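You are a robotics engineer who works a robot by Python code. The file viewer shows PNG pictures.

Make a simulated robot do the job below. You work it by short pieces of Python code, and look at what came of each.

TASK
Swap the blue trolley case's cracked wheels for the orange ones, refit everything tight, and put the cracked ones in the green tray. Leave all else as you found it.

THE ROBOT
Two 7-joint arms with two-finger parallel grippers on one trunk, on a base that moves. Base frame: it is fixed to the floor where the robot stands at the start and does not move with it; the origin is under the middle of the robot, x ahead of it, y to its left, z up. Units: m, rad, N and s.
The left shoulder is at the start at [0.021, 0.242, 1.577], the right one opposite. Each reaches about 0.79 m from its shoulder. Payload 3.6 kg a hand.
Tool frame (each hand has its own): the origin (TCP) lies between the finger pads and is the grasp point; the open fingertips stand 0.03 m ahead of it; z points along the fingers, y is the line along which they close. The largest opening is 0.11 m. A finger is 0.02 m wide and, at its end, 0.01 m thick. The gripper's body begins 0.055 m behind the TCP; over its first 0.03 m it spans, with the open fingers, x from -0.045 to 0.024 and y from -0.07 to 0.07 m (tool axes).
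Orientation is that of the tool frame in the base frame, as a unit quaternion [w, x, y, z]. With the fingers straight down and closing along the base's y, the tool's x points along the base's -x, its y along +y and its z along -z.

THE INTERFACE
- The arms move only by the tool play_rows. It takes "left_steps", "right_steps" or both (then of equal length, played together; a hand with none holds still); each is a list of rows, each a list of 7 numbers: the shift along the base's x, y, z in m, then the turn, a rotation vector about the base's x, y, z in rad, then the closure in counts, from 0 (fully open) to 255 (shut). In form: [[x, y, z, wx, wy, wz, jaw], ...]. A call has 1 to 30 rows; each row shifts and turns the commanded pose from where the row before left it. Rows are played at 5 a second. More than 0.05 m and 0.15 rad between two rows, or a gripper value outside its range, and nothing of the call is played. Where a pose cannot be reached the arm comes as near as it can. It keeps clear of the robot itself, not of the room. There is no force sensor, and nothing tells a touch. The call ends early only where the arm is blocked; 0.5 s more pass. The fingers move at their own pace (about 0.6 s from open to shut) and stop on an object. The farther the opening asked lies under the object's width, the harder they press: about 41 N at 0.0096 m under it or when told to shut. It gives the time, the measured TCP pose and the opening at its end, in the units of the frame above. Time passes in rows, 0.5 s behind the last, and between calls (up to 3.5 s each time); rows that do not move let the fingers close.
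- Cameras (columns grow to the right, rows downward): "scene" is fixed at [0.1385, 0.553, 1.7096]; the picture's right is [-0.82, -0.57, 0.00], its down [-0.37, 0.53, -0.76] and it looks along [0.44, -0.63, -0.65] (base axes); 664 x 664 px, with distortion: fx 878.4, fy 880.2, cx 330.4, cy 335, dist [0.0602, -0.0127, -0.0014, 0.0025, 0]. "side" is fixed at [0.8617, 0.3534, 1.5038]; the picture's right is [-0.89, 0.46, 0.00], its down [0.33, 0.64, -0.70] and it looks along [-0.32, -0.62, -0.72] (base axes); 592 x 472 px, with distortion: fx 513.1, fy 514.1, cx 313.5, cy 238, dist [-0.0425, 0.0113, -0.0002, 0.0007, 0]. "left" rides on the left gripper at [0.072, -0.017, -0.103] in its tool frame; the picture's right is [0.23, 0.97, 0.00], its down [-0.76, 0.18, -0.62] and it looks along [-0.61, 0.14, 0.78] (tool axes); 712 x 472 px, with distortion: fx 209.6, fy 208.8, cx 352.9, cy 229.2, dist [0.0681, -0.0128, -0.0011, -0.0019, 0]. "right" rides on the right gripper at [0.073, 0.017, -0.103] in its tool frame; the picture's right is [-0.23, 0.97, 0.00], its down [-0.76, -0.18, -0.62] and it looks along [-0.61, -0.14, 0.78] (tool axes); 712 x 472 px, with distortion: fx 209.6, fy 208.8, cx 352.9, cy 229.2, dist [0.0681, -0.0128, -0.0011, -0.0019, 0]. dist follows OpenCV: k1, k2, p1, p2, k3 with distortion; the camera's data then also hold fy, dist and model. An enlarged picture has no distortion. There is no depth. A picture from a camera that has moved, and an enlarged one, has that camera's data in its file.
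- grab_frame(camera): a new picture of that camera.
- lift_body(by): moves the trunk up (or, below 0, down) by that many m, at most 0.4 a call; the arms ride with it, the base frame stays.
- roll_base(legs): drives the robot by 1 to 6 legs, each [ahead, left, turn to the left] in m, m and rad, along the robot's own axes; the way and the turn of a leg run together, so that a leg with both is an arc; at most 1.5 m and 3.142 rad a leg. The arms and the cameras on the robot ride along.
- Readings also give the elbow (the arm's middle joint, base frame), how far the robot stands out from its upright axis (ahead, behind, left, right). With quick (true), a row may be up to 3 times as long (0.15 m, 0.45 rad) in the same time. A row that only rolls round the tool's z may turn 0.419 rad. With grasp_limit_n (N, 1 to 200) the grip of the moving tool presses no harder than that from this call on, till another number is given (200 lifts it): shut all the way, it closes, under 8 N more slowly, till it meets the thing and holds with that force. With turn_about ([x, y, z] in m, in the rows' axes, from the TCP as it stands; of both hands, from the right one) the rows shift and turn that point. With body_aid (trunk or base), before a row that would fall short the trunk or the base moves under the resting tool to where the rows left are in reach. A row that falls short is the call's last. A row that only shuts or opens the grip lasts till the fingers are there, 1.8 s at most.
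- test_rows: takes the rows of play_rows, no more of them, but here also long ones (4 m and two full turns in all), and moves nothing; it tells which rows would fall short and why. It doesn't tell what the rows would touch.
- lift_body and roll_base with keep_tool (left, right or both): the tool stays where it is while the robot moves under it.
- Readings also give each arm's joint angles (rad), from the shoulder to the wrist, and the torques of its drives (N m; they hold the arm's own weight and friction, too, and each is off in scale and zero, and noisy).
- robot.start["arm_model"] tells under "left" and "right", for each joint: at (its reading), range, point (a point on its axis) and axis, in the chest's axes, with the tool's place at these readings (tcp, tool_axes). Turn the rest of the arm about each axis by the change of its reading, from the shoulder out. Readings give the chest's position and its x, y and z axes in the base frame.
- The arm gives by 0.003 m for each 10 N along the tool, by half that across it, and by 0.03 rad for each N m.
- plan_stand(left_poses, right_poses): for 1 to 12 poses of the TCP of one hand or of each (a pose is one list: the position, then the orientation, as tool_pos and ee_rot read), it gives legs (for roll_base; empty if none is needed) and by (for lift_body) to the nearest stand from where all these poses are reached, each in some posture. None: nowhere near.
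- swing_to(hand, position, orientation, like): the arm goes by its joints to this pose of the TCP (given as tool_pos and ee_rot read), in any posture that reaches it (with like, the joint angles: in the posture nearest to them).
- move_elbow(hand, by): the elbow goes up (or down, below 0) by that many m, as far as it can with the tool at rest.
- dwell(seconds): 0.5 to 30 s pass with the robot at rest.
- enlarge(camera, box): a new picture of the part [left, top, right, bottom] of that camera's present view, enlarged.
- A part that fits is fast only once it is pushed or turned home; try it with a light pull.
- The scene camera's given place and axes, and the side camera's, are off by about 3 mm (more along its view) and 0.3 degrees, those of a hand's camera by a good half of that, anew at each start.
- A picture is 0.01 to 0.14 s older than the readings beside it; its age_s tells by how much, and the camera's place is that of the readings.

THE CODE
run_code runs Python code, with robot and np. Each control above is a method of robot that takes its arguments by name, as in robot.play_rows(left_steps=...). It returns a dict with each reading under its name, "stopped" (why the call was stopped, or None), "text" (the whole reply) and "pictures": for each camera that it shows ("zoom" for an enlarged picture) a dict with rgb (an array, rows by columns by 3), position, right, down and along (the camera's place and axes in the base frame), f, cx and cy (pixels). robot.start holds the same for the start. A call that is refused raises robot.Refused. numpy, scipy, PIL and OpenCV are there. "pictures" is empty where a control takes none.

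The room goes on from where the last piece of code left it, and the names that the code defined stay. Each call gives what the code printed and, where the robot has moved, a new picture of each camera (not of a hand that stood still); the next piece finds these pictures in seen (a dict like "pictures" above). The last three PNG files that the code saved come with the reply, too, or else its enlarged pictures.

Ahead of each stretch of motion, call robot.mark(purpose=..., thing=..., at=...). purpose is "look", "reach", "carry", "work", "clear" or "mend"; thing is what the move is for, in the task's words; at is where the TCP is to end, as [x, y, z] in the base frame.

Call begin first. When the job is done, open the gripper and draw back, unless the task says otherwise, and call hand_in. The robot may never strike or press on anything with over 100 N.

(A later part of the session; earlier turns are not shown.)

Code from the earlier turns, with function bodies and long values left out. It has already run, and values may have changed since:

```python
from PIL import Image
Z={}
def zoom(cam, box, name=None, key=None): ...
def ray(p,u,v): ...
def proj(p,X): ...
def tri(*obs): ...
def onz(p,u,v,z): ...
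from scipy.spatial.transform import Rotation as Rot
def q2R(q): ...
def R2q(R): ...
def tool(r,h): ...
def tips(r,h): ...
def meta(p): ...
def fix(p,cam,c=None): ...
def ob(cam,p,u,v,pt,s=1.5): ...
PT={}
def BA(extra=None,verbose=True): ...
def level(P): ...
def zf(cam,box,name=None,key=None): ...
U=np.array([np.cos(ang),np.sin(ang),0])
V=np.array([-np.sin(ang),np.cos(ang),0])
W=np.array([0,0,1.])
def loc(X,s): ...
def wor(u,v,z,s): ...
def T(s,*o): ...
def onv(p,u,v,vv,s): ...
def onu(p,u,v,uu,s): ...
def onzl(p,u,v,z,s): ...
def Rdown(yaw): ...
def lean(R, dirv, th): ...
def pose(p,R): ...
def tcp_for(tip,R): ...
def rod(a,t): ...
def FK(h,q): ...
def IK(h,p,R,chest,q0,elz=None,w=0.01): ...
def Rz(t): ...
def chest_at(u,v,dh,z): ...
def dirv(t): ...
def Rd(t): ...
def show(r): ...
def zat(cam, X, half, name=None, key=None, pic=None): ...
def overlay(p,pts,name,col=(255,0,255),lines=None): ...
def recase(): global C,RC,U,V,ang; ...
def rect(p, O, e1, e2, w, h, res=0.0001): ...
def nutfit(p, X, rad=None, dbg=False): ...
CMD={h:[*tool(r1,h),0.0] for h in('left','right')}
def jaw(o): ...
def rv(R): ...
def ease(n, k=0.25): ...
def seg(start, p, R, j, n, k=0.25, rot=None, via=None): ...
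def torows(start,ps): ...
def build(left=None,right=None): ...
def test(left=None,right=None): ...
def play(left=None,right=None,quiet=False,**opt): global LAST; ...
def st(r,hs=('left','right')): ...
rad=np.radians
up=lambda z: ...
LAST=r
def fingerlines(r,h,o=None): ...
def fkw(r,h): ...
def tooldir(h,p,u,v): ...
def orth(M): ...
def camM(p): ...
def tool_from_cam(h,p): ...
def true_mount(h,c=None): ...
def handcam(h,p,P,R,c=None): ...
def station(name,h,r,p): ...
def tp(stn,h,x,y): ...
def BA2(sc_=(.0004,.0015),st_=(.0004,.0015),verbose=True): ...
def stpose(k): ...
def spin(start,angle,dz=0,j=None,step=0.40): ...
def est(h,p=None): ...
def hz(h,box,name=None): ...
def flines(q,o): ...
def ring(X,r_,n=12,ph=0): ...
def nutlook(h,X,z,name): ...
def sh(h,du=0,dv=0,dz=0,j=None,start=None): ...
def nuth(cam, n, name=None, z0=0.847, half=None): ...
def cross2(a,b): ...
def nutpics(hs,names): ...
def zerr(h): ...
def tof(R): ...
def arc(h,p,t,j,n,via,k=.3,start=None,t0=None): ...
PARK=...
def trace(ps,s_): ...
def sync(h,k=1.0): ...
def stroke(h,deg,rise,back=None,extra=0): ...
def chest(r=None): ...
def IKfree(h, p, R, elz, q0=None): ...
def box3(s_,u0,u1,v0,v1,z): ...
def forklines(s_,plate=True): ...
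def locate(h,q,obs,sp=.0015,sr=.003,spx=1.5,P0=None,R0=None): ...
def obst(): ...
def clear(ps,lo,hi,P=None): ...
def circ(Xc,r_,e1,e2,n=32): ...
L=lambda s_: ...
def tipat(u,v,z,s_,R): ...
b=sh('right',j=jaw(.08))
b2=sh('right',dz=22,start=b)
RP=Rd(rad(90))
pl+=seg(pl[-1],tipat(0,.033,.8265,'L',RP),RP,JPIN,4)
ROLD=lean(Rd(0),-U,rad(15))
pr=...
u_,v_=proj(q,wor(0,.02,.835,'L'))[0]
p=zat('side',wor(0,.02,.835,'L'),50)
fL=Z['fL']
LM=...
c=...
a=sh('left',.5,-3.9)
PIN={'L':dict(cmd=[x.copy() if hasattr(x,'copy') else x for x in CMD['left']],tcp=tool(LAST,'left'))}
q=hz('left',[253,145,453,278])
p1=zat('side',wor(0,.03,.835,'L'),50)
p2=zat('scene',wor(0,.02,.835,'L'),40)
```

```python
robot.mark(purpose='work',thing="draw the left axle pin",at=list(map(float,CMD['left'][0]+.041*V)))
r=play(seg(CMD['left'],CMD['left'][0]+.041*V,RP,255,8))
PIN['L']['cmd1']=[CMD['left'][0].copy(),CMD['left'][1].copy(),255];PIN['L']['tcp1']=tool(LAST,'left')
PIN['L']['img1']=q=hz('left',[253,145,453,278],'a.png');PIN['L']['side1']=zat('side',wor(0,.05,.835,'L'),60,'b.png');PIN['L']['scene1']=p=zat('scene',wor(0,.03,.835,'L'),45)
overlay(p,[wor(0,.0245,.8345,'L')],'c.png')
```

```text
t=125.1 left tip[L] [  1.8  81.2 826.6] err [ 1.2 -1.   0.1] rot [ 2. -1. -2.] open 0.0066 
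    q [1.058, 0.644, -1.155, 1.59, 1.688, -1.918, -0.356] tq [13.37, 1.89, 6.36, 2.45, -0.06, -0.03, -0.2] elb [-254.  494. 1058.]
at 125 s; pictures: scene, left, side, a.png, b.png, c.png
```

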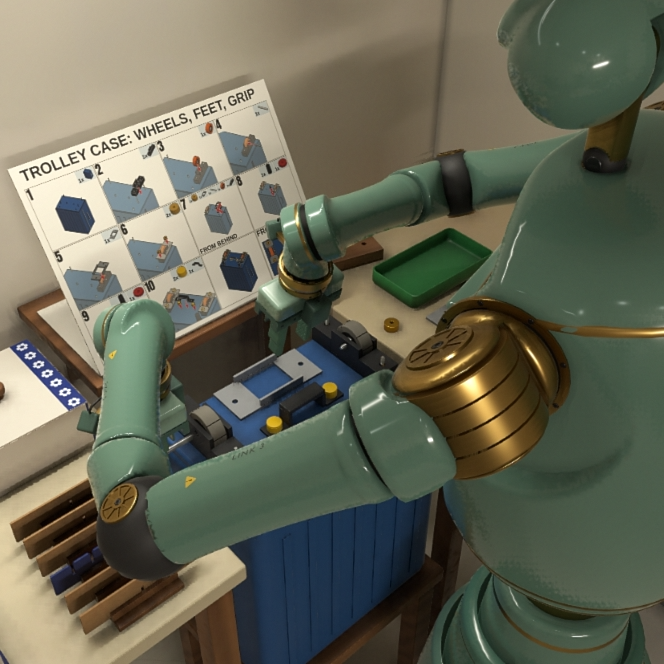

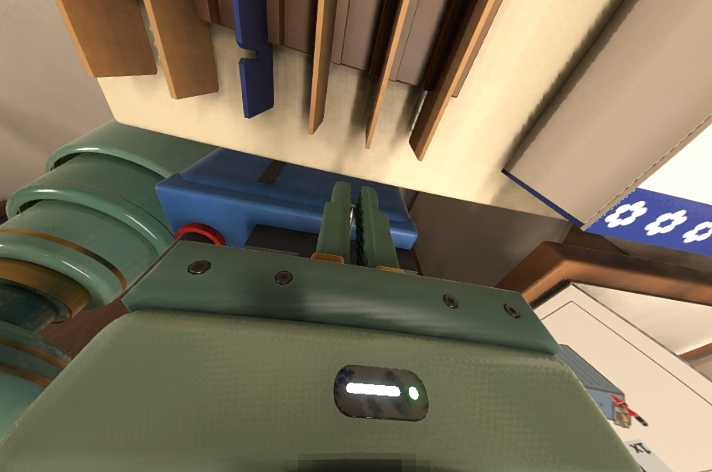

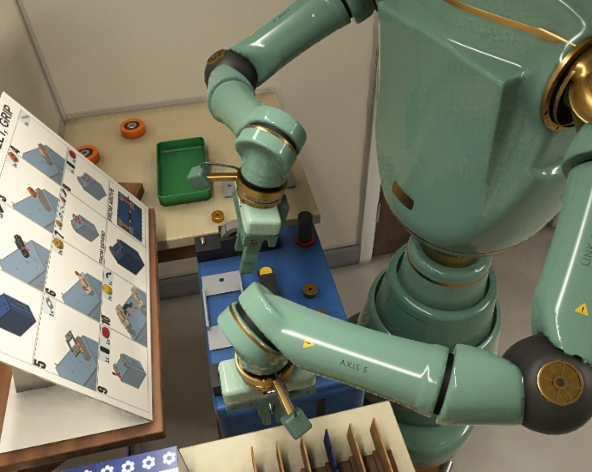

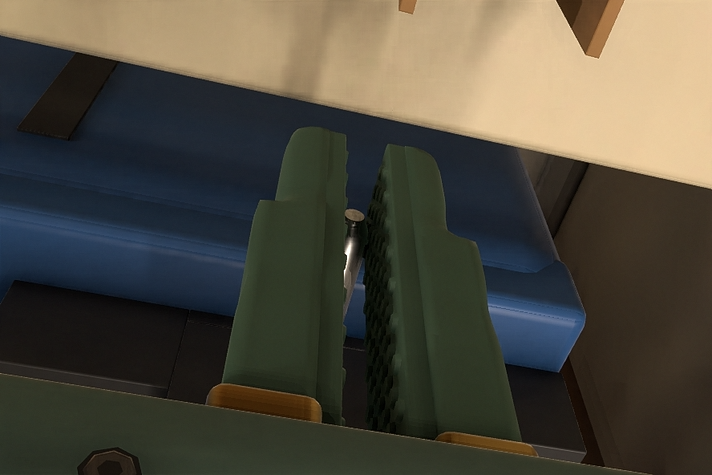

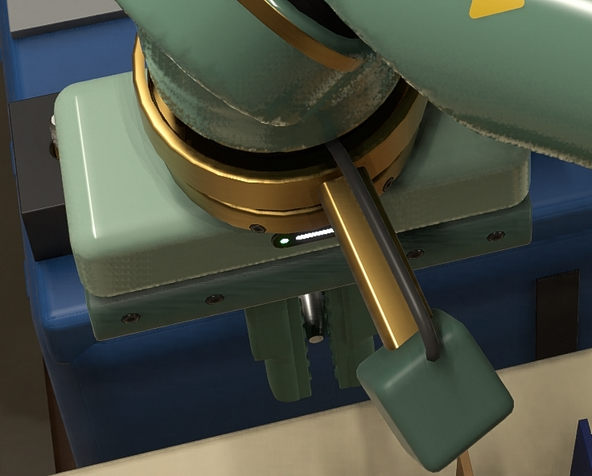

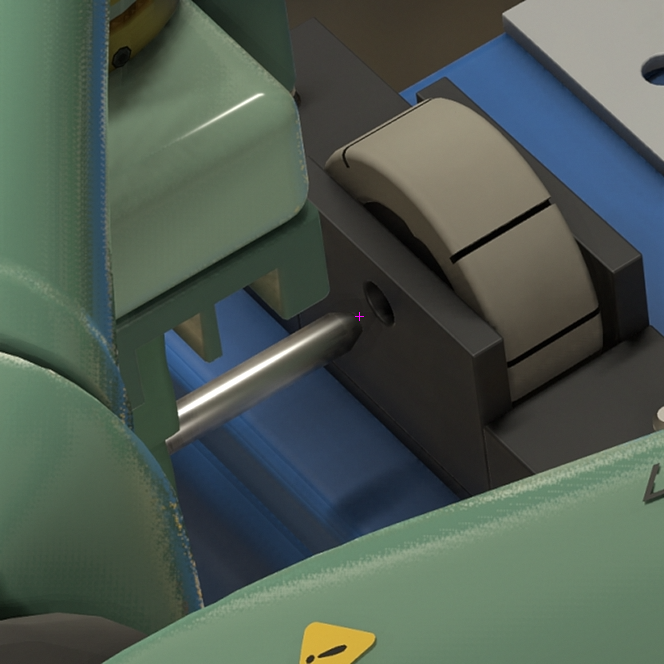

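```python
def pinlines(p,A,B):
    # silhouette of a pin from end A to end B
    ax=(B-A)/np.linalg.norm(B-A);n_=np.cross(ax,(A+B)/2-p['position']);n_/=np.linalg.norm(n_);e2=np.cross(ax,n_)
    return [[A+s_*.002*n_,A+.0045*ax+s_*.004*n_,B-.0045*ax+s_*.004*n_,B+s_*.002*n_] for s_ in(-1,1)]+[circ(A,.002,n_,e2)]
p=zat('scene',wor(0,.04,.835,'L'),26,None,'pz')
overlay(p,[],'a.png',lines=pinlines(p,wor(0,.0245,.8345,'L'),wor(0,.0813,.8345,'L'))+[circ(wor(0,.019,.835,'L'),.0047,U,W)])
q=hz('right',[110,165,260,265]);overlay(q,[],'b.png',lines=pinlines(q,wor(0,.0245,.8345,'L'),wor(0,.0813,.8345,'L'))+forklines('L',False))
```

```text
at 125 s; pictures: a.png, b.png
```

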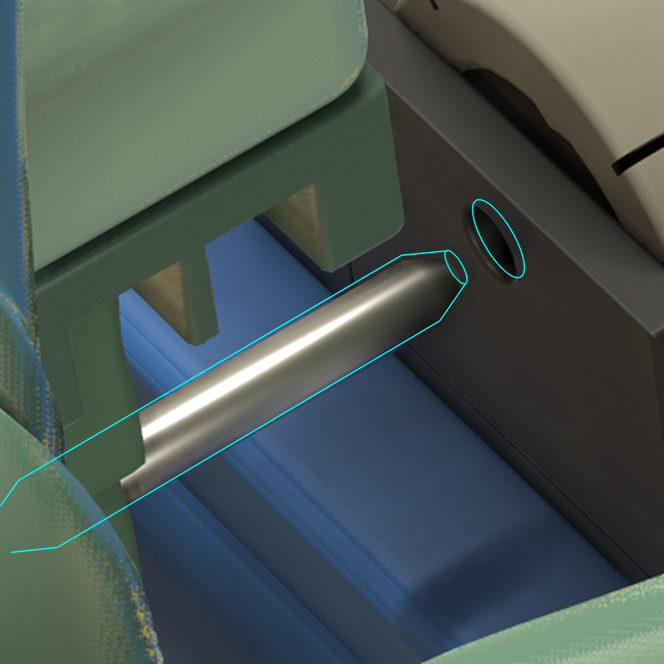

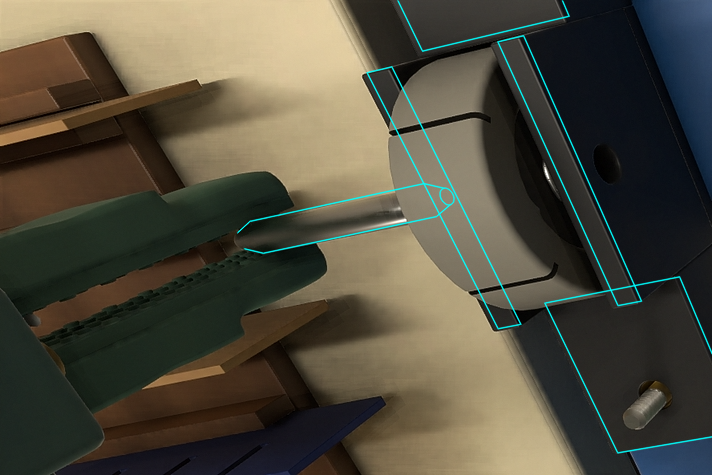

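```python
sync('right',.7)
pl=seg(CMD['left'],CMD['left'][0]+.068*V+up(.016),RP,255,8)
g=tipat(.002,.001,.851,'L',ROLD)
pr=seg(CMD['right'],g+up(.012),ROLD,jaw(.038),12,via=[tipat(0,-.04,.905,'L',ROLD),g+up(.05),g+up(.035)])
pr+=seg(pr[-1],g,ROLD,jaw(.038),3)
trace(pr,'L');t=test(pl,pr)
if 'every row' in t['text']:
    robot.mark(purpose='reach',thing="the cracked left wheel",at=list(map(float,g)))
    r=play(pl,pr)
    q=hz('right',[265,130,445,250]);Z['ro']=q;overlay(q,[],'a.png',lines=forklines('L',False)+flines(q,LAST['right_opening']))
    zat('scene',wor(0,.0,.845,'L'),45,'b.png');zat('side',wor(0,.0,.845,'L'),55,'c.png')
```

```text
[   0 -127  904] [   0 -104  904] [  0 -76 904] [  1 -51 902] [  1 -32 900] [  1 -18 896] [  2  -9 892] [  2  -3 886] [  2   0 879] [  2   1 872] [  2   1 867] [  2   1 863] [  2   1 859] [  2   1 855] [  2   1 851] 
left_steps 15 max step 0.0106 0.0
right_steps 15 max step 0.0275 0.0
every row is in reach
t=128.6 left tip[L] [  0.9 149.9 843. ] err [ 0.4 -0.3  0.5] rot [ 6. -2. -1.] open 0.0066 
    q [1.073, 0.754, -1.094, 1.536, 1.742, -1.911, -0.522] tq [14.01, 2.27, 6.57, 1.67, 0.05, -0.15, -0.28] elb [-273.  516. 1076.]
t=128.6 right tip[L] [  0.7   2.  850.9] err [-1.3  0.9 -0.1] rot [ 3. -1. -1.] open 0.0383 
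    q [1.157, -0.295, -1.34, 1.065, 1.314, -1.969, -0.99] tq [14.04, -4.63, 4.42, 3.87, -0.24, -0.32, -0.09] elb [ -94.  -15. 1066.]
at 129 s; pictures: scene, right, left, side, a.png, b.png, c.png
```

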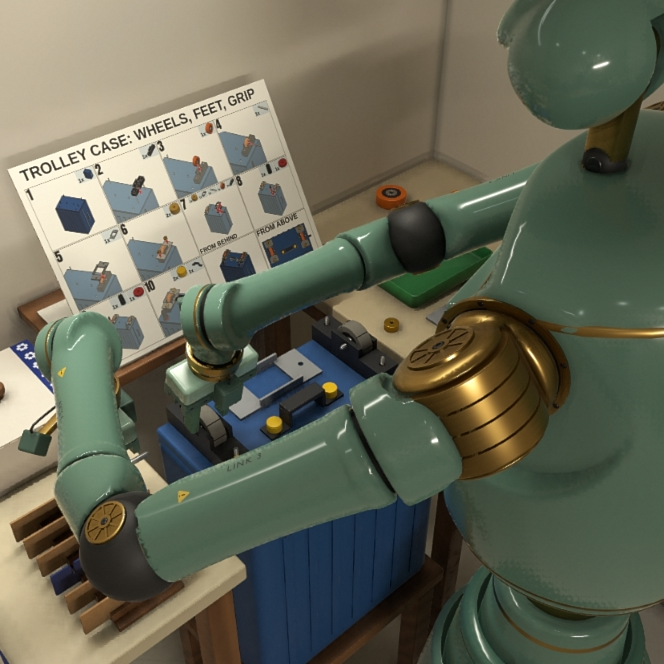

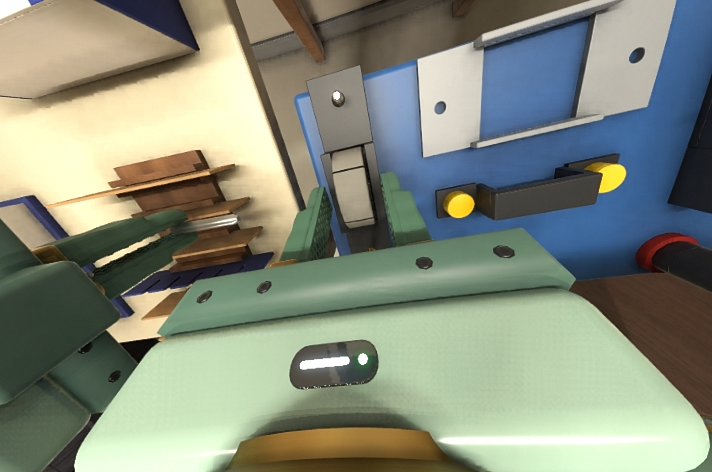

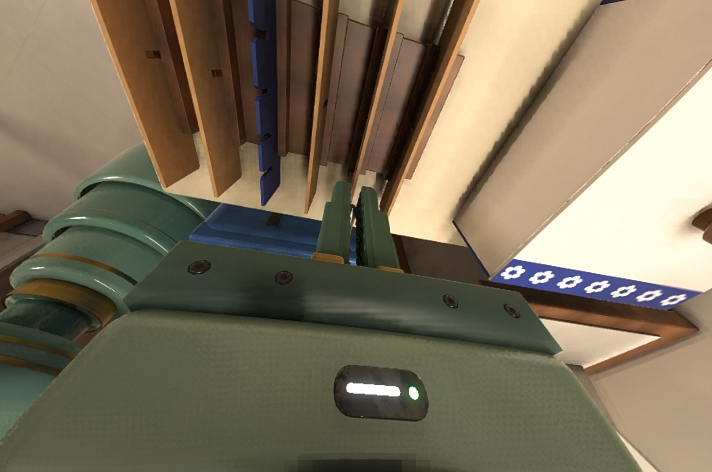

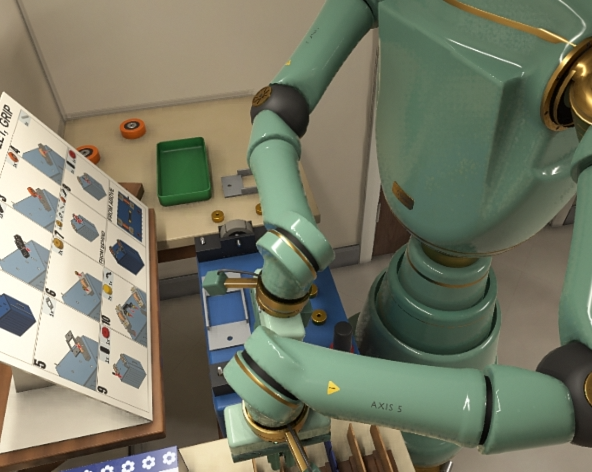

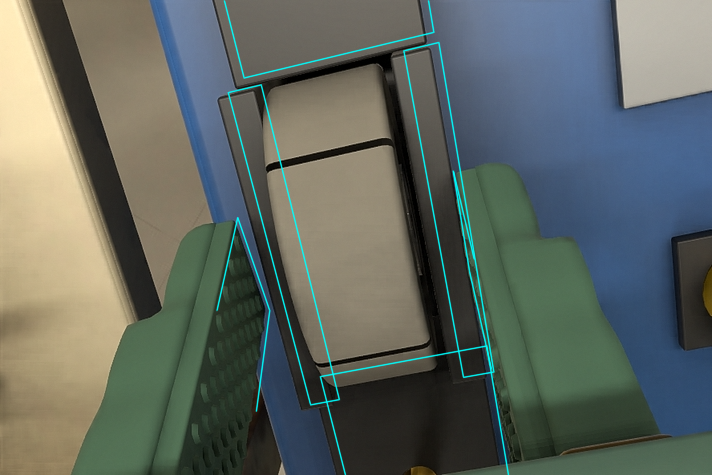

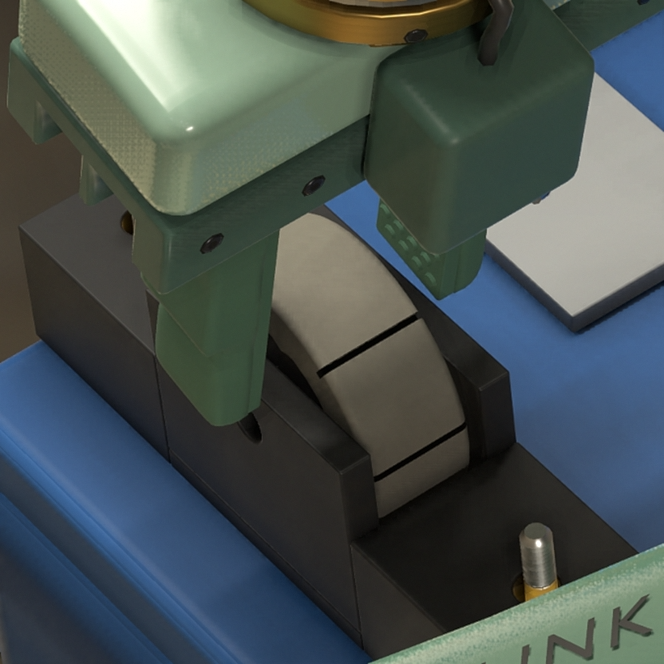

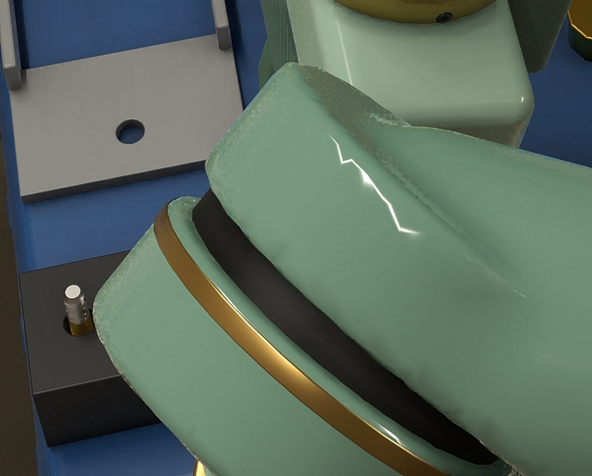

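```python
scT=fix(Z['scT'],'scene');sdT=fix(Z['sdT'],'side')
zr=.807
print('side',[onzl(sdT,*p,zr,'R')[:2].tolist() for p in[(420,143),(440,329),(340,240),(515,220)]])
print('scene',[onzl(scT,*p,zr,'R')[:2].tolist() for p in[(497,349),(148,551),(225,381),(420,511)]])
for z in(.805,.807,.809): print(z,onzl(sdT,340,240,z,'R')[0],onzl(scT,225,381,z,'R')[0],onzl(sdT,440,329,z,'R')[1],onzl(scT,148,551,z,'R')[1])
print({w:(loc(PT[w],'R')*1000).round(1) for w in('w1','w2')})
WT=ROLD.T@(wor(0,.001,.8335,'L')-CMD['right'][0]);print(WT)
def laypose(u,v0,tilt=45,ln=15,zf_=.7835):
    Rt=Rot.from_rotvec(np.cross(W,V)*rad(tilt)).as_matrix();R=Rt@lean(Rd(0),-U,rad(ln))
    c=wor(u,v0,zf_,'R')+Rt@(W*.030-V*.0105)
    return c-R@WT,R
pL,RL=laypose(.088,-.343);print(loc(pL+RL[:,2]*.03,'R'))
a=(CMD['right'][0],ROLD,255)
pr=[a]+seg(a,a[0]+up(.048),ROLD,255,5,k=.15)
pr+=seg(pr[-1],pL+up(.015),RL,255,24,via=[pr[-1][0]+up(.035),wor(.04,.10,.975,'R'),wor(.08,-.15,.97,'R'),pL+up(.11),pL+up(.06)],k=.2)
pr+=seg(pr[-1],pL+up(.0005),RL,255,3)
def wclear(ps,wt):
    P=obst();return [int(1000*(np.linalg.norm(P-(p+R@wt),axis=1).min()-.032)) for p,R,j in ps]
trace(pr,'R');print(wclear(pr,WT));t=test(None,pr)
```

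```text
side [[85.6, -370.6], [85.7, -171.8], [141.7, -274.5], [31.1, -269.4]]
scene [[86.2, -370.7], [83.8, -168.4], [143.5, -271.2], [32.4, -265.2]]
0.805 142.1 145.4 -174.2 -170.4
0.807 141.7 143.5 -171.8 -168.4
0.809 141.4 141.5 -169.4 -166.5
{'w1': array([ 304.2, -380.9,  800.4]), 'w2': array([ 198.4, -470.3,  800.5])}
[-0.0065  0.      0.0464]
[ 0.09   -0.3168  0.8245]
[  2 271 851] [  2 271 859] [  2 271 870] [  2 271 880] [  2 271 891] [  2 271 899] [  2 270 903] [  3 266 907] [  6 256 913] [ 10 238 919] [ 16 210 925] [ 23 173 929] [ 32 131 933] [ 40  85 935] [ 48  37 936] [ 56 -12 936] [ 63 -61 934] [  70 -107  932] [  75 -150  928] [  80 -189  923] [  83 -223  917] [  86 -251  909] [  88 -274  900] [  89 -292  891] [  90 -304  880] [  90 -311  869] [  90 -314  859] [  90 -316  851] [  90 -317  844] [  90 -317  840] [  90 -317  835] [  90 -317  829] [  90 -317  825] 
[-13, -13, -19, -30, -23, -14, -11, -5, 0, 11, 36, 61, 69, 61, 37, 38, 53, 53, 73, 101, 130, 156, 177, 194, 206, 214, 218, 221, 222, 223, 224, 225, 226]
right_steps 33 max step 0.0485 0.038
every row is in reach
at 129 s; pictures: scene, side
```

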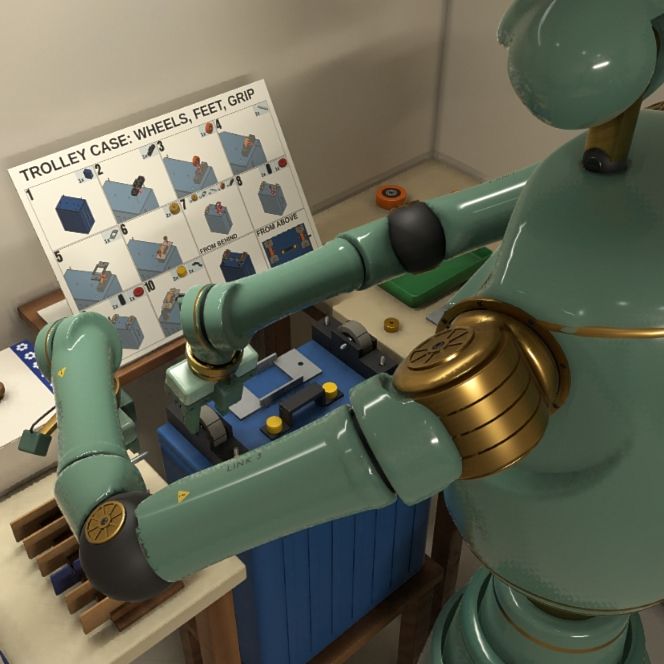

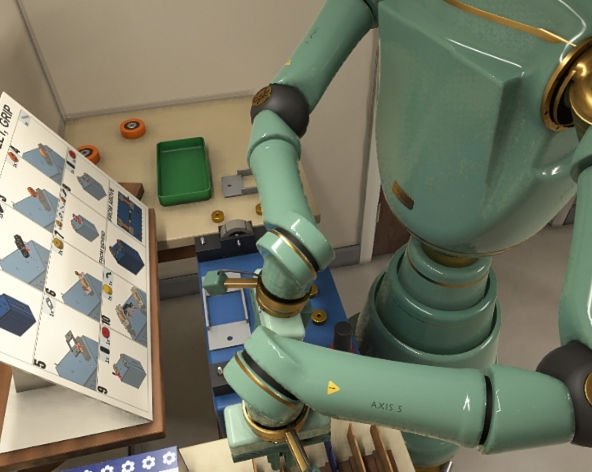

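```python
robot.mark(purpose='carry',thing="the cracked left wheel to the green tray",at=list(map(float,pr[-1][0])))
r=play(None,pr[:6])
q=hz('right',[265,110,445,230],'a.png');zat('scene',wor(0,.0,.86,'L'),55,'b.png')
assert .018<LAST['right_opening']<.024
r=play(None,pr[6:])
zat('side',wor(.088,-.3,.81,'R'),60,'b.png');zat('scene',wor(.088,-.3,.81,'R'),70,'c.png')
```

```text
t=130.6 right tip[L] [  1.8   1.4 899.2] err [-0.2  0.3  0.2] rot [ 3. -1. -1.] open 0.0213 
    q [1.222, -0.29, -1.281, 1.141, 1.442, -2.133, -0.892] tq [14.86, -4.79, 5.07, 3.72, -0.24, -0.25, -0.08] elb [ -87.  -14. 1085.]
t=136.4 right tip[R] [  90.1 -316.9  824.2] err [ 0.1 -0.1 -0.8] rot [ 3. -2. -1.] open 0.0213 
    q [1.004, 1.004, -1.449, 1.817, 1.328, -2.272, -1.269] tq [10.88, 5.33, 5.24, 2.78, -0.65, -0.63, -0.12] elb [-105. -399. 1089.]
at 136 s; pictures: scene, right, side, a.png, b.png, c.png
```

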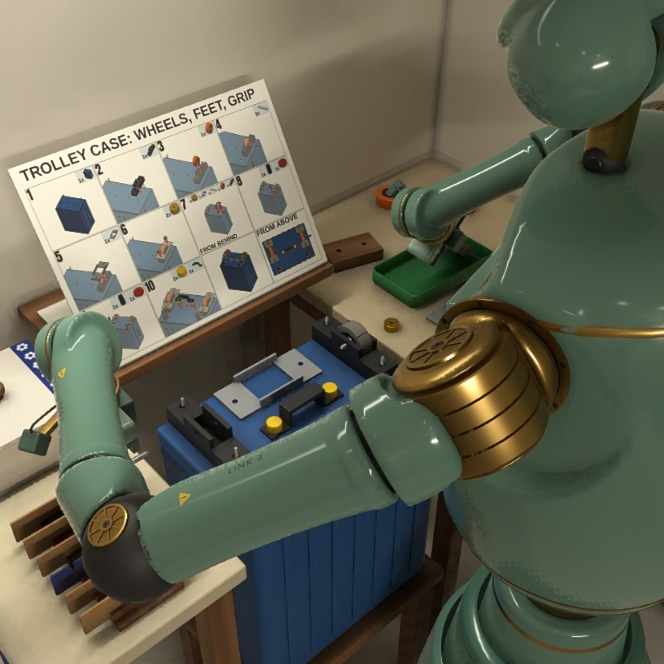

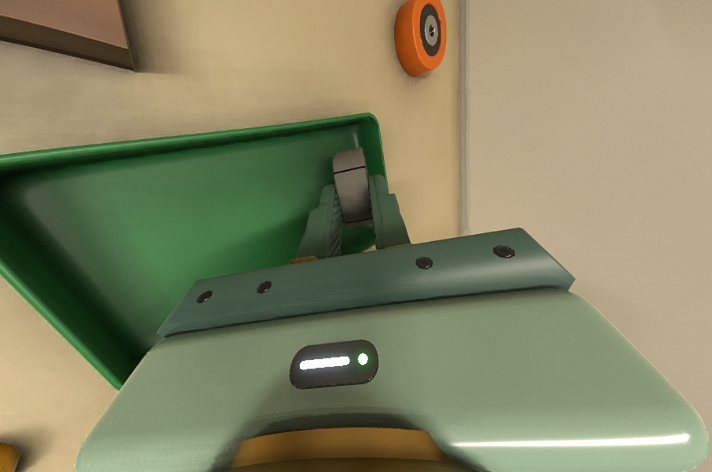

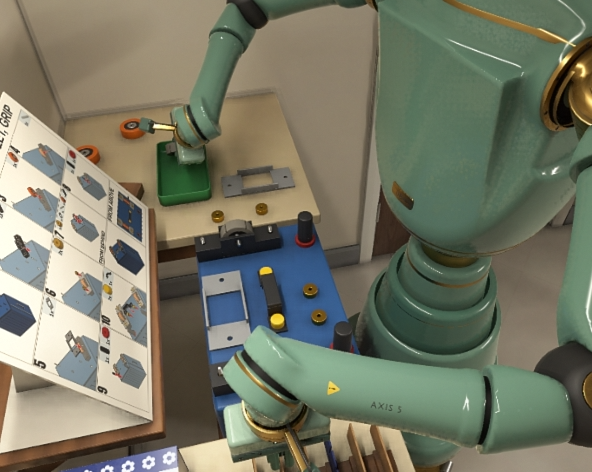

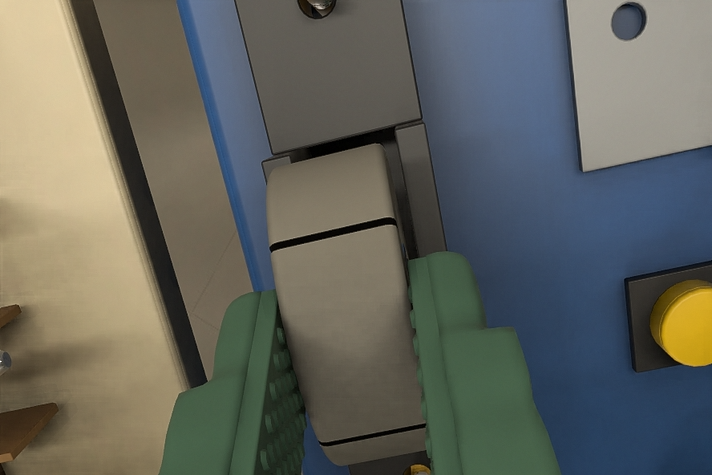

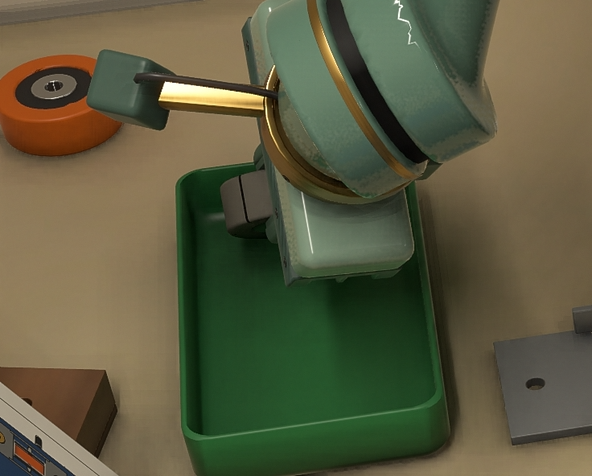

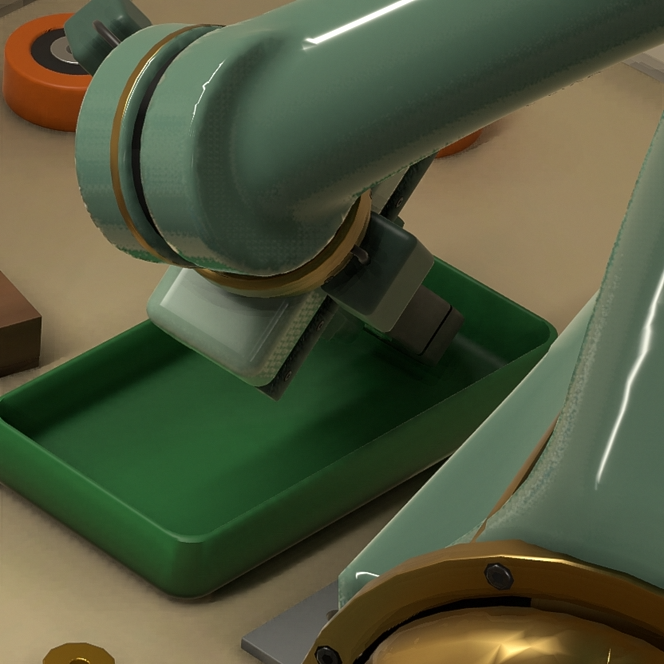

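```python
pa=zat('side',PARK['Rfar']+up(.014),30);pb=zat('scene',PARK['Rfar']+up(.014),30)
Xa=nutfit(pa,PARK['Rfar']+up(.0135))[0];Xb=nutfit(pb,PARK['Rfar']+up(.0135))[0]
print('Rfar nut top',T('R',(pa,*proj(pa,Xa)[0]),(pb,*proj(pb,Xb)[0])))
def pickpose(w,Ddeg,ztab=.7795):
    D=dirv(rad(Ddeg));R=lean(Rd(rad(Ddeg-180)),D,rad(45));tip=np.array([PT[w][0],PT[w][1],ztab+.0095]);return tip-R[:,2]*.03,R
sync('right',.5)
pP,RPK=pickpose('w2',160)
a=(CMD['right'][0],CMD['right'][1],jaw(.04));back=-(Rot.from_rotvec(np.cross(W,V)*rad(45)).as_matrix()@-W)
pr=[a]+seg(a,a[0]+back*.024,a[1],jaw(.046),4,k=.1)
pr+=seg(pr[-1],pP+up(.028),RPK,jaw(.078),17,via=[pr[-1][0]+back*.03+up(.03),pP+up(.11)+.04*V,pP+up(.06)],k=.25)
trace(pr,'R');t=test(None,pr+seg(pr[-1],pP,RPK,jaw(.078),3))
for i in(8,12,16,21):
    q,e,el=IK('right',pr[i][0],pr[i][1],chest(),np.array(LAST['right_joint angles']));print(q.round(2),(loc(el,'R')*1000).round())
```

```text
Rfar nut top (array([  29.2, -111.9,  789.7]), [0.09, 0.09])
[  90 -317  825] [  90 -313  829] [  90 -308  833] [  90 -304  837] [  90 -300  842] [  91 -298  847] [  93 -298  854] [  98 -302  861] [ 107 -312  868] [ 118 -328  874] [ 131 -347  877] [ 144 -368  878] [ 156 -389  876] [ 167 -409  872] [ 177 -427  866] [ 185 -442  859] [ 190 -455  850] [ 194 -463  841] [ 196 -468  832] [ 198 -470  825] [ 198 -470  820] [ 198 -470  817] 
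right_steps 25 max step 0.025 0.065
every row is in reach
[ 1.04  1.09 -1.36  1.94  1.34 -2.23 -1.26] [-113. -414. 1109.]
[ 1.05  1.31 -1.34  1.82  1.05 -1.59 -1.57] [-151. -454. 1147.]
[ 0.95  1.38 -1.33  1.59  0.85 -1.   -1.68] [-171. -466. 1154.]
[ 0.87  1.37 -1.38  1.45  0.56 -0.62 -1.45] [-175. -466. 1146.]
at 136 s; pictures: scene, side, 298_zoom.png, 300_zoom.png
```

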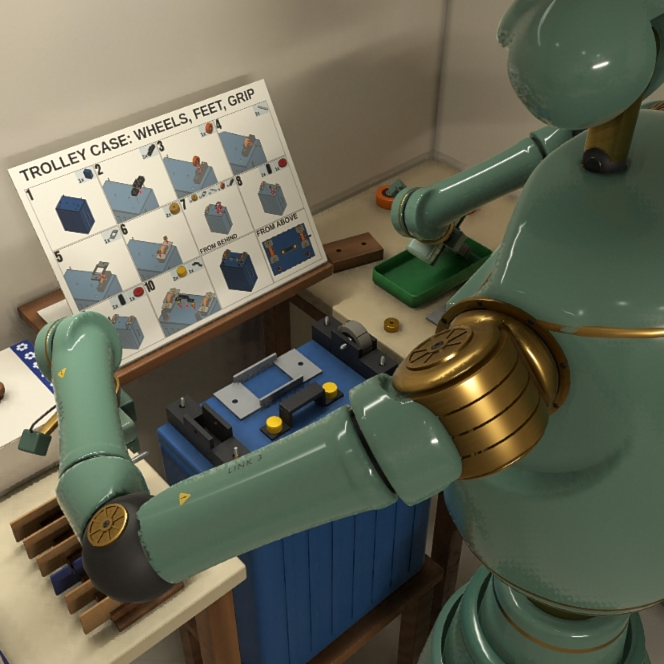

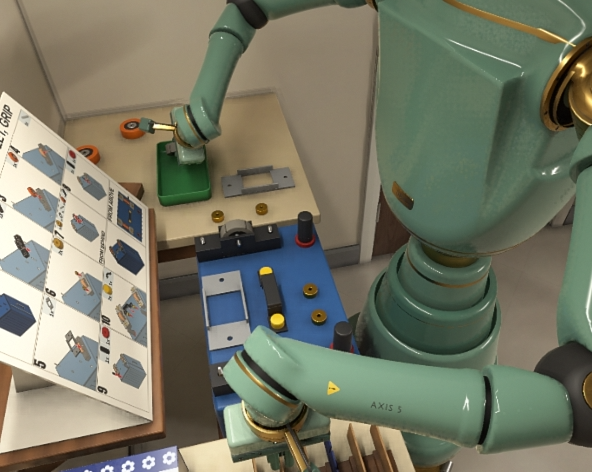

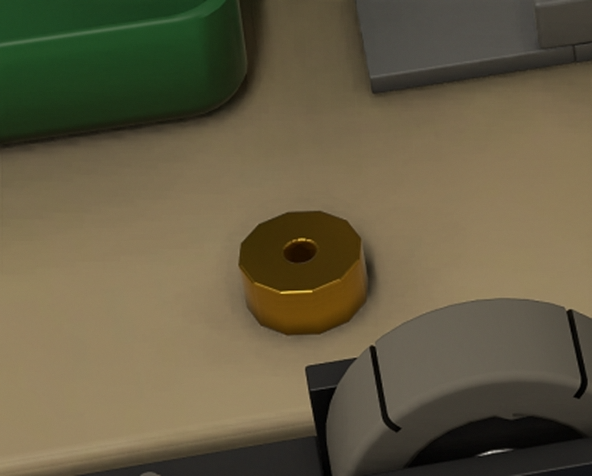

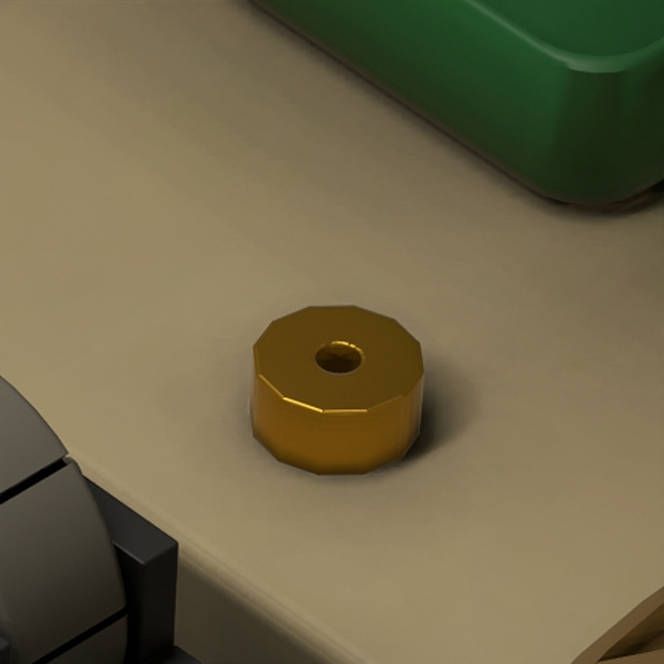

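```python
print(T('R',(pa,300,250),(pb,339,357)))
p=zat('side',PT['w2']-up(.01),22,None,'w2s')
Xw=PT['w2']*[1,1,0]
overlay(p,[PT['w2']],'a.png',lines=[circ(Xw+up(z),.030,U,V,48) for z in(.7995,.7775)])
p=zat('scene',PT['w1']-up(.01),25,None,'w1s');Xw=PT['w1']*[1,1,0]
overlay(p,[PT['w1']],'b.png',lines=[circ(Xw+up(z),.030,U,V,48) for z in(.7995,.7775)])
q=hz('right',[360,0,480,80]);Xw=PT['w1']*[1,1,0];overlay(q,[PT['w1']],'c.png',lines=[circ(Xw+up(z),.030,U,V,48) for z in(.7995,.7775)])
```

```text
(array([  29. , -111.9,  790. ]), [0.1, 0.1])
at 136 s; pictures: a.png, b.png, c.png
```

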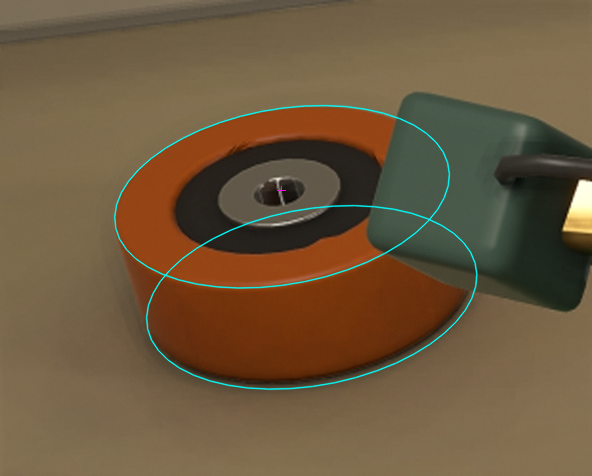

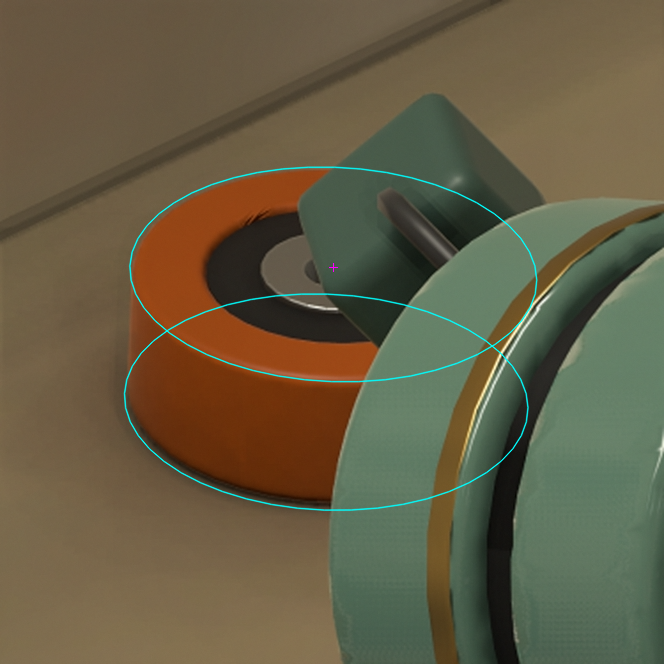

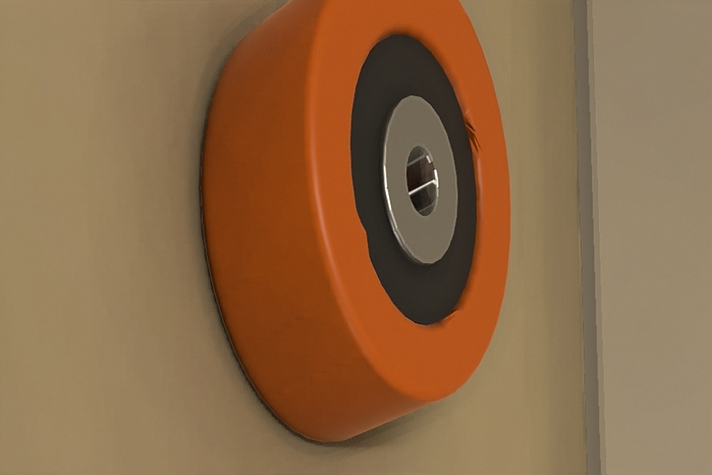

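```python
pP,RPK=pickpose('w2',160,.7767)
a0=sh('right',dz=-3);a=(a0[0],a0[1],jaw(.04))
pr=[a0,a]+seg(a,a[0]+back*.026,a[1],jaw(.046),4,k=.1)
robot.mark(purpose='clear',thing="the cracked left wheel in the tray",at=list(map(float,pr[-1][0])))
n1=len(pr)
pr+=seg(pr[-1],pP+up(.028),RPK,jaw(.078),17,via=[pr[-1][0]+back*.03+up(.03),pP+up(.11)+.04*V,pP+up(.06)],k=.25)
r=play(None,pr[:n1],quiet=True)
robot.mark(purpose='reach',thing="the first orange wheel",at=list(map(float,pP)))
r=play(None,pr[n1:])
q=hz('right',[265,105,445,225]);Z['rw']=q;Xw=PT['w2']*[1,1,0]
overlay(q,[PT['w2']],'a.png',lines=[circ(Xw+up(z),.030,U,V,48) for z in(.7995,.7775)]+flines(q,LAST['right_opening']))
p=zat('side',PT['w2'],50);overlay(p,[],'b.png',lines=flines(q,LAST['right_opening']))
```

```text
t=142.2 right tip[R] [ 198.  -469.5  814.1] err [-0.5  0.7 -0.1] rot [ 3. -2.  1.] open 0.0776 
    q [0.78, 1.361, -1.272, 1.45, 0.565, -0.632, -1.473] tq [8.3, 11.38, 5.43, 0.39, -0.23, -0.09, -0.14] elb [-179. -466. 1139.]
at 142 s; pictures: scene, right, side, a.png, b.png
```

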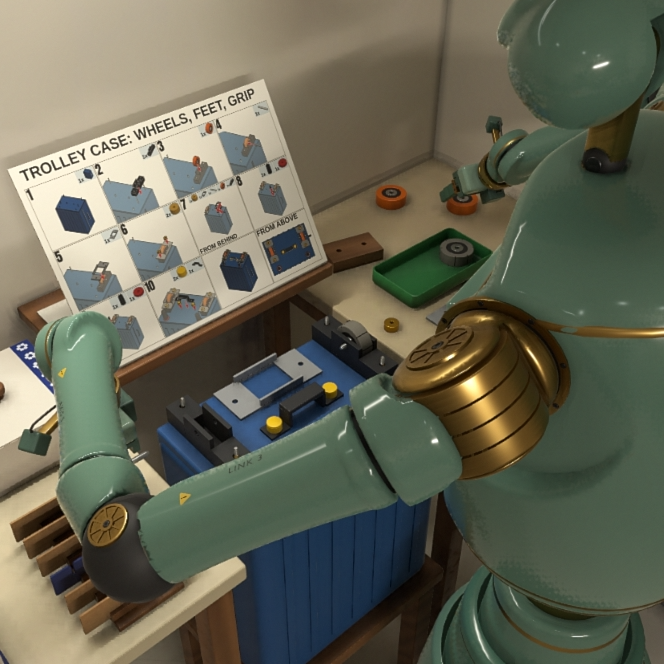

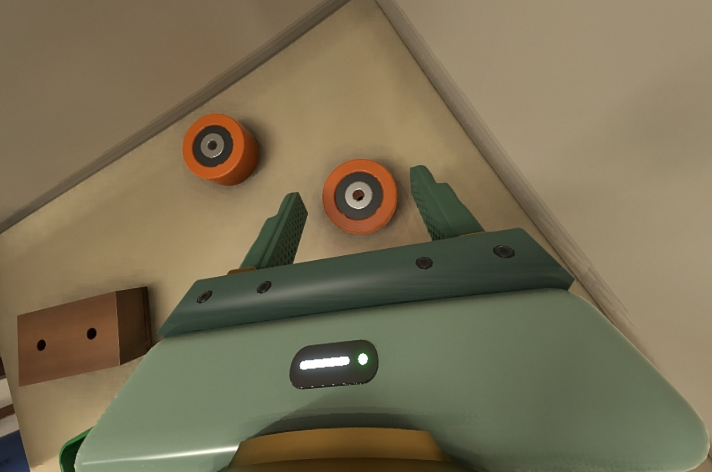

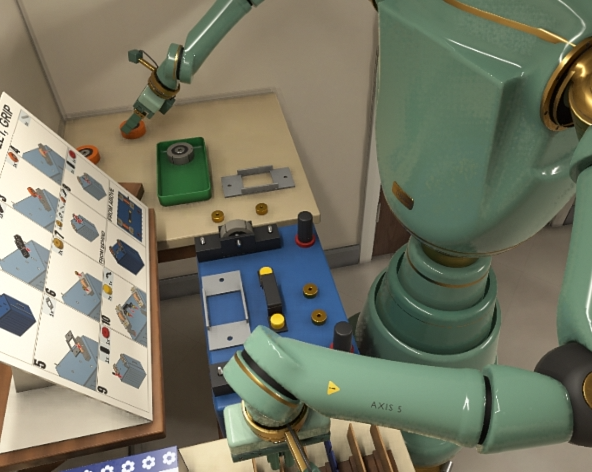

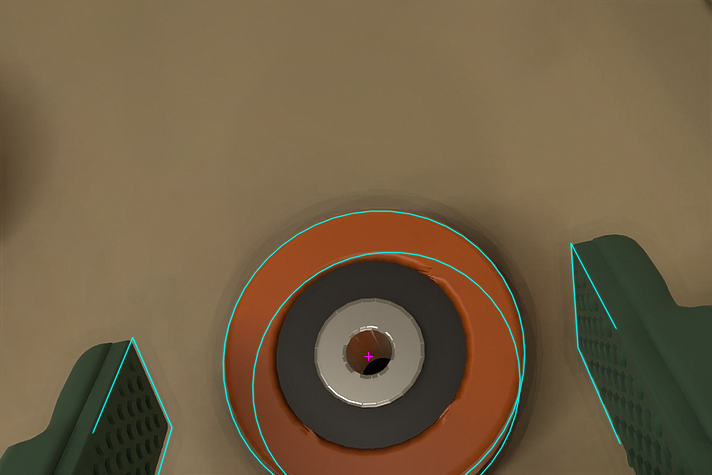

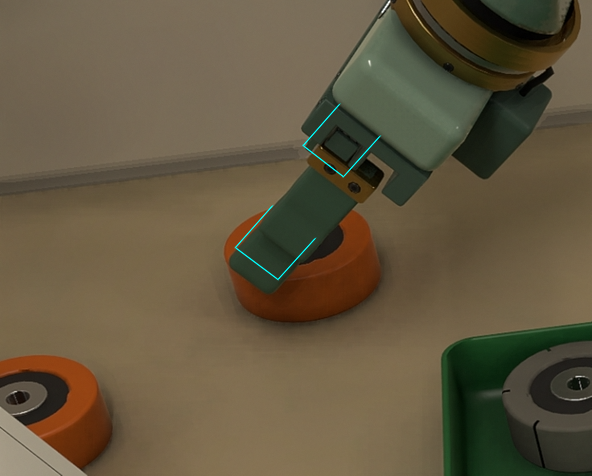

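```python
tgt=pP-.0006*dirv(rad(160))
pr=seg(CMD['right'],tgt,RPK,jaw(.078),5);pr+=[(tgt,RPK,255)]
r=play(None,pr)
q=hz('right',[280,140,430,240]);Z['rw2']=q;Xw=PT['w2']*[1,1,0]
overlay(q,[PT['w2']],'a.png',lines=[circ(Xw+up(z),.030,U,V,48) for z in(.7995,)]+flines(q,LAST['right_opening']))
p=zat('side',PT['w2'],35);overlay(p,[],'b.png',lines=flines(q,LAST['right_opening'])+[circ(Xw+up(z),.030,U,V,48) for z in(.7995,.7775)])
p=zat('scene',PT['w2'],35);overlay(p,[],'c.png',lines=flines(q,LAST['right_opening'])+[circ(Xw+up(z),.030,U,V,48) for z in(.7995,.7775)])
```

```text
t=144.4 right tip[R] [ 197.6 -470.   786.7] err [-1.6  0.4  0.5] rot [ 1. -3.  5.] open 0.0584 
    q [0.742, 1.299, -1.269, 1.367, 0.483, -0.586, -1.429] tq [7.28, 9.92, 4.8, 1.08, -0.21, -0.04, -0.1] elb [-172. -457. 1121.]
at 144 s; pictures: scene, right, side, a.png, b.png, c.png
```

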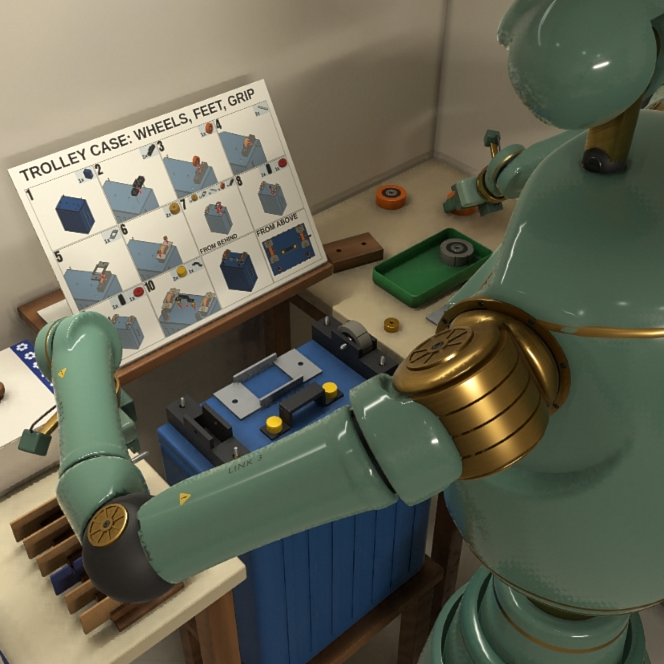

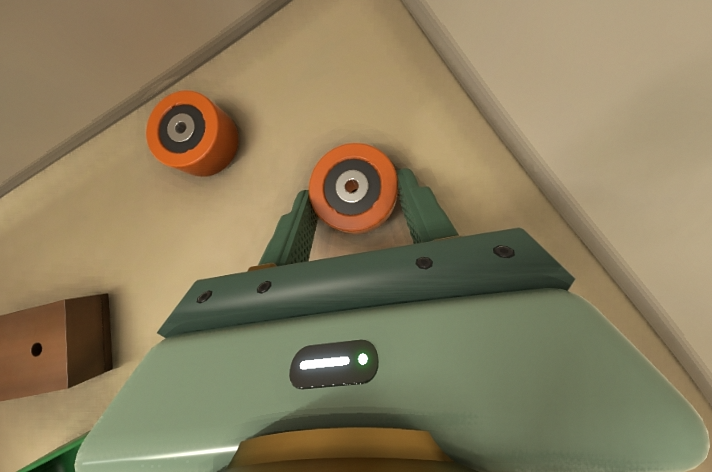

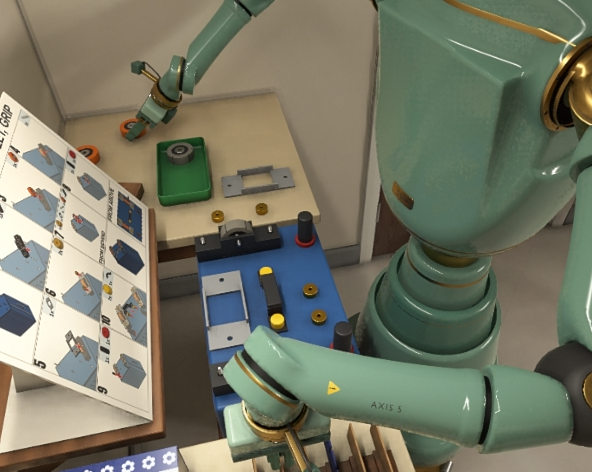

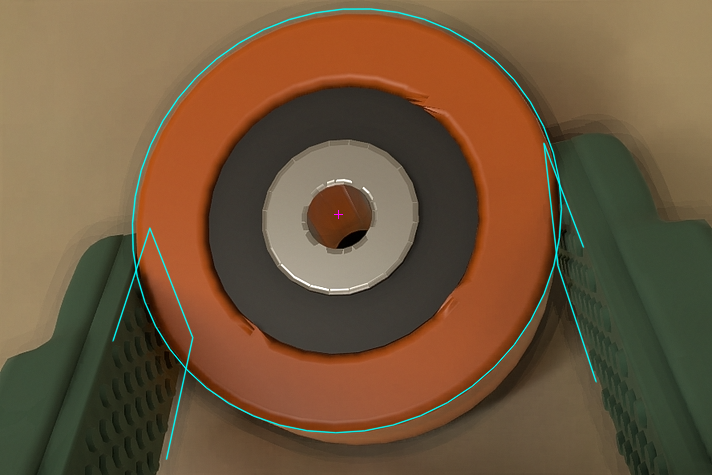

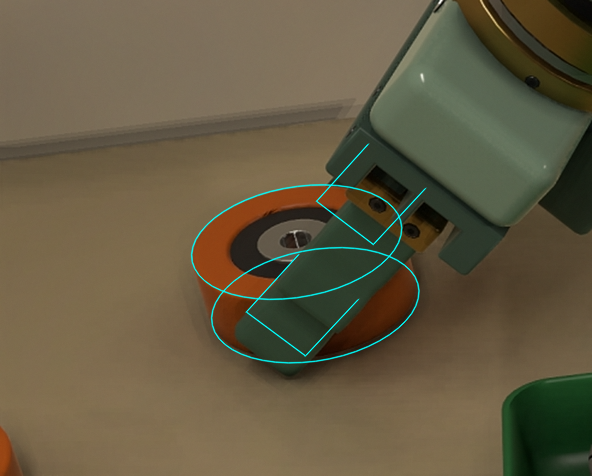

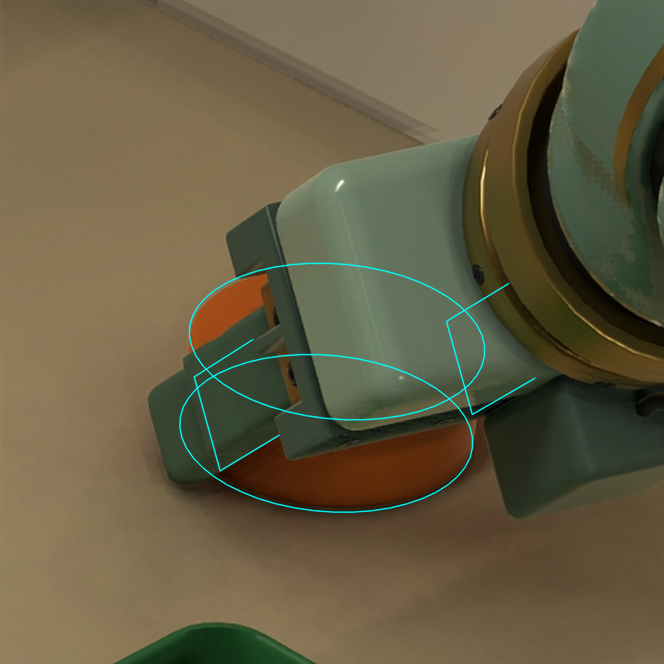

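```python
q=Z['rw2'];Xh=onz(q,340,216,.8003);WN=q['R'].T@(Xh-up(.0118)-q['P']);AN=q['R'].T@W;print(WN,AN)
WN[1]=0
RPL=lean(Rd(rad(270)),-V,rad(45))
sync('right',.5)
def wheelat(u,v,z,s_,R=None): R=RPL if R is None else R;return wor(u,v,z,s_)-R@WN
hov=wheelat(0,.001,.884,'L')
a=sh('right',dz=10)
pr=[a]+seg(a,hov,RPL,255,29,via=[a[0]+up(.13),wor(.12,-.25,.98,'R'),wor(.04,.02,1.0,'R'),hov+up(.07)-.02*V,hov+up(.035)],k=.2)
trace(pr,'R');print(wclear(pr,WN));print(clear(pr,[.055,-.005,-.14],[.11,.045,-.09]));print(clear(pr,[-.045,-.075,-.12],[.025,.075,-.05]))
t=test(None,pr[1::2]+seg(pr[-1],wheelat(0,.001,.846,'L'),RPL,255,2));t=test(None,pr)
```

```text
[ 0.0016 -0.0001  0.0291] [ 0.7091 -0.0006 -0.7051]
[ 198 -470  796] [ 198 -470  807] [ 196 -467  820] [ 194 -460  835] [ 190 -447  852] [ 184 -428  869] [ 175 -399  885] [ 164 -364  900] [ 152 -324  912] [ 140 -280  922] [ 126 -234  930] [ 113 -186  936] [  99 -137  941] [ 86 -88 944] [ 73 -40 946] [ 61   6 946] [ 49  50 945] [ 39  91 943] [ 30 128 940] [ 22 161 936] [ 16 190 931] [ 11 215 926] [  7 234 919] [  4 249 913] [  2 260 906] [  1 266 900] [  0 270 895] [  0 272 891] [  0 273 887] [  0 273 885] 
[370, 368, 363, 354, 340, 320, 291, 256, 218, 177, 135, 97, 67, 57, 65, 65, 67, 84, 91, 84, 66, 45, 29, 17, 9, 3, -1, -6, -9, -12]
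[368, 373, 377, 379, 377, 369, 355, 336, 313, 289, 265, 242, 224, 210, 203, 195, 183, 171, 155, 141, 130, 122, 118, 115, 104, 92, 82, 73, 66, 60]
[275, 274, 273, 270, 264, 251, 231, 208, 186, 167, 156, 155, 162, 159, 147, 143, 137, 134, 137, 147, 148, 140, 131, 120, 110, 101, 93, 86, 82, 78]
right_steps 17 max step 0.099 0.153
every row is in reach
right_steps 30 max step 0.0496 0.076
every row is in reach
at 144 s; pictures: scene, side
```

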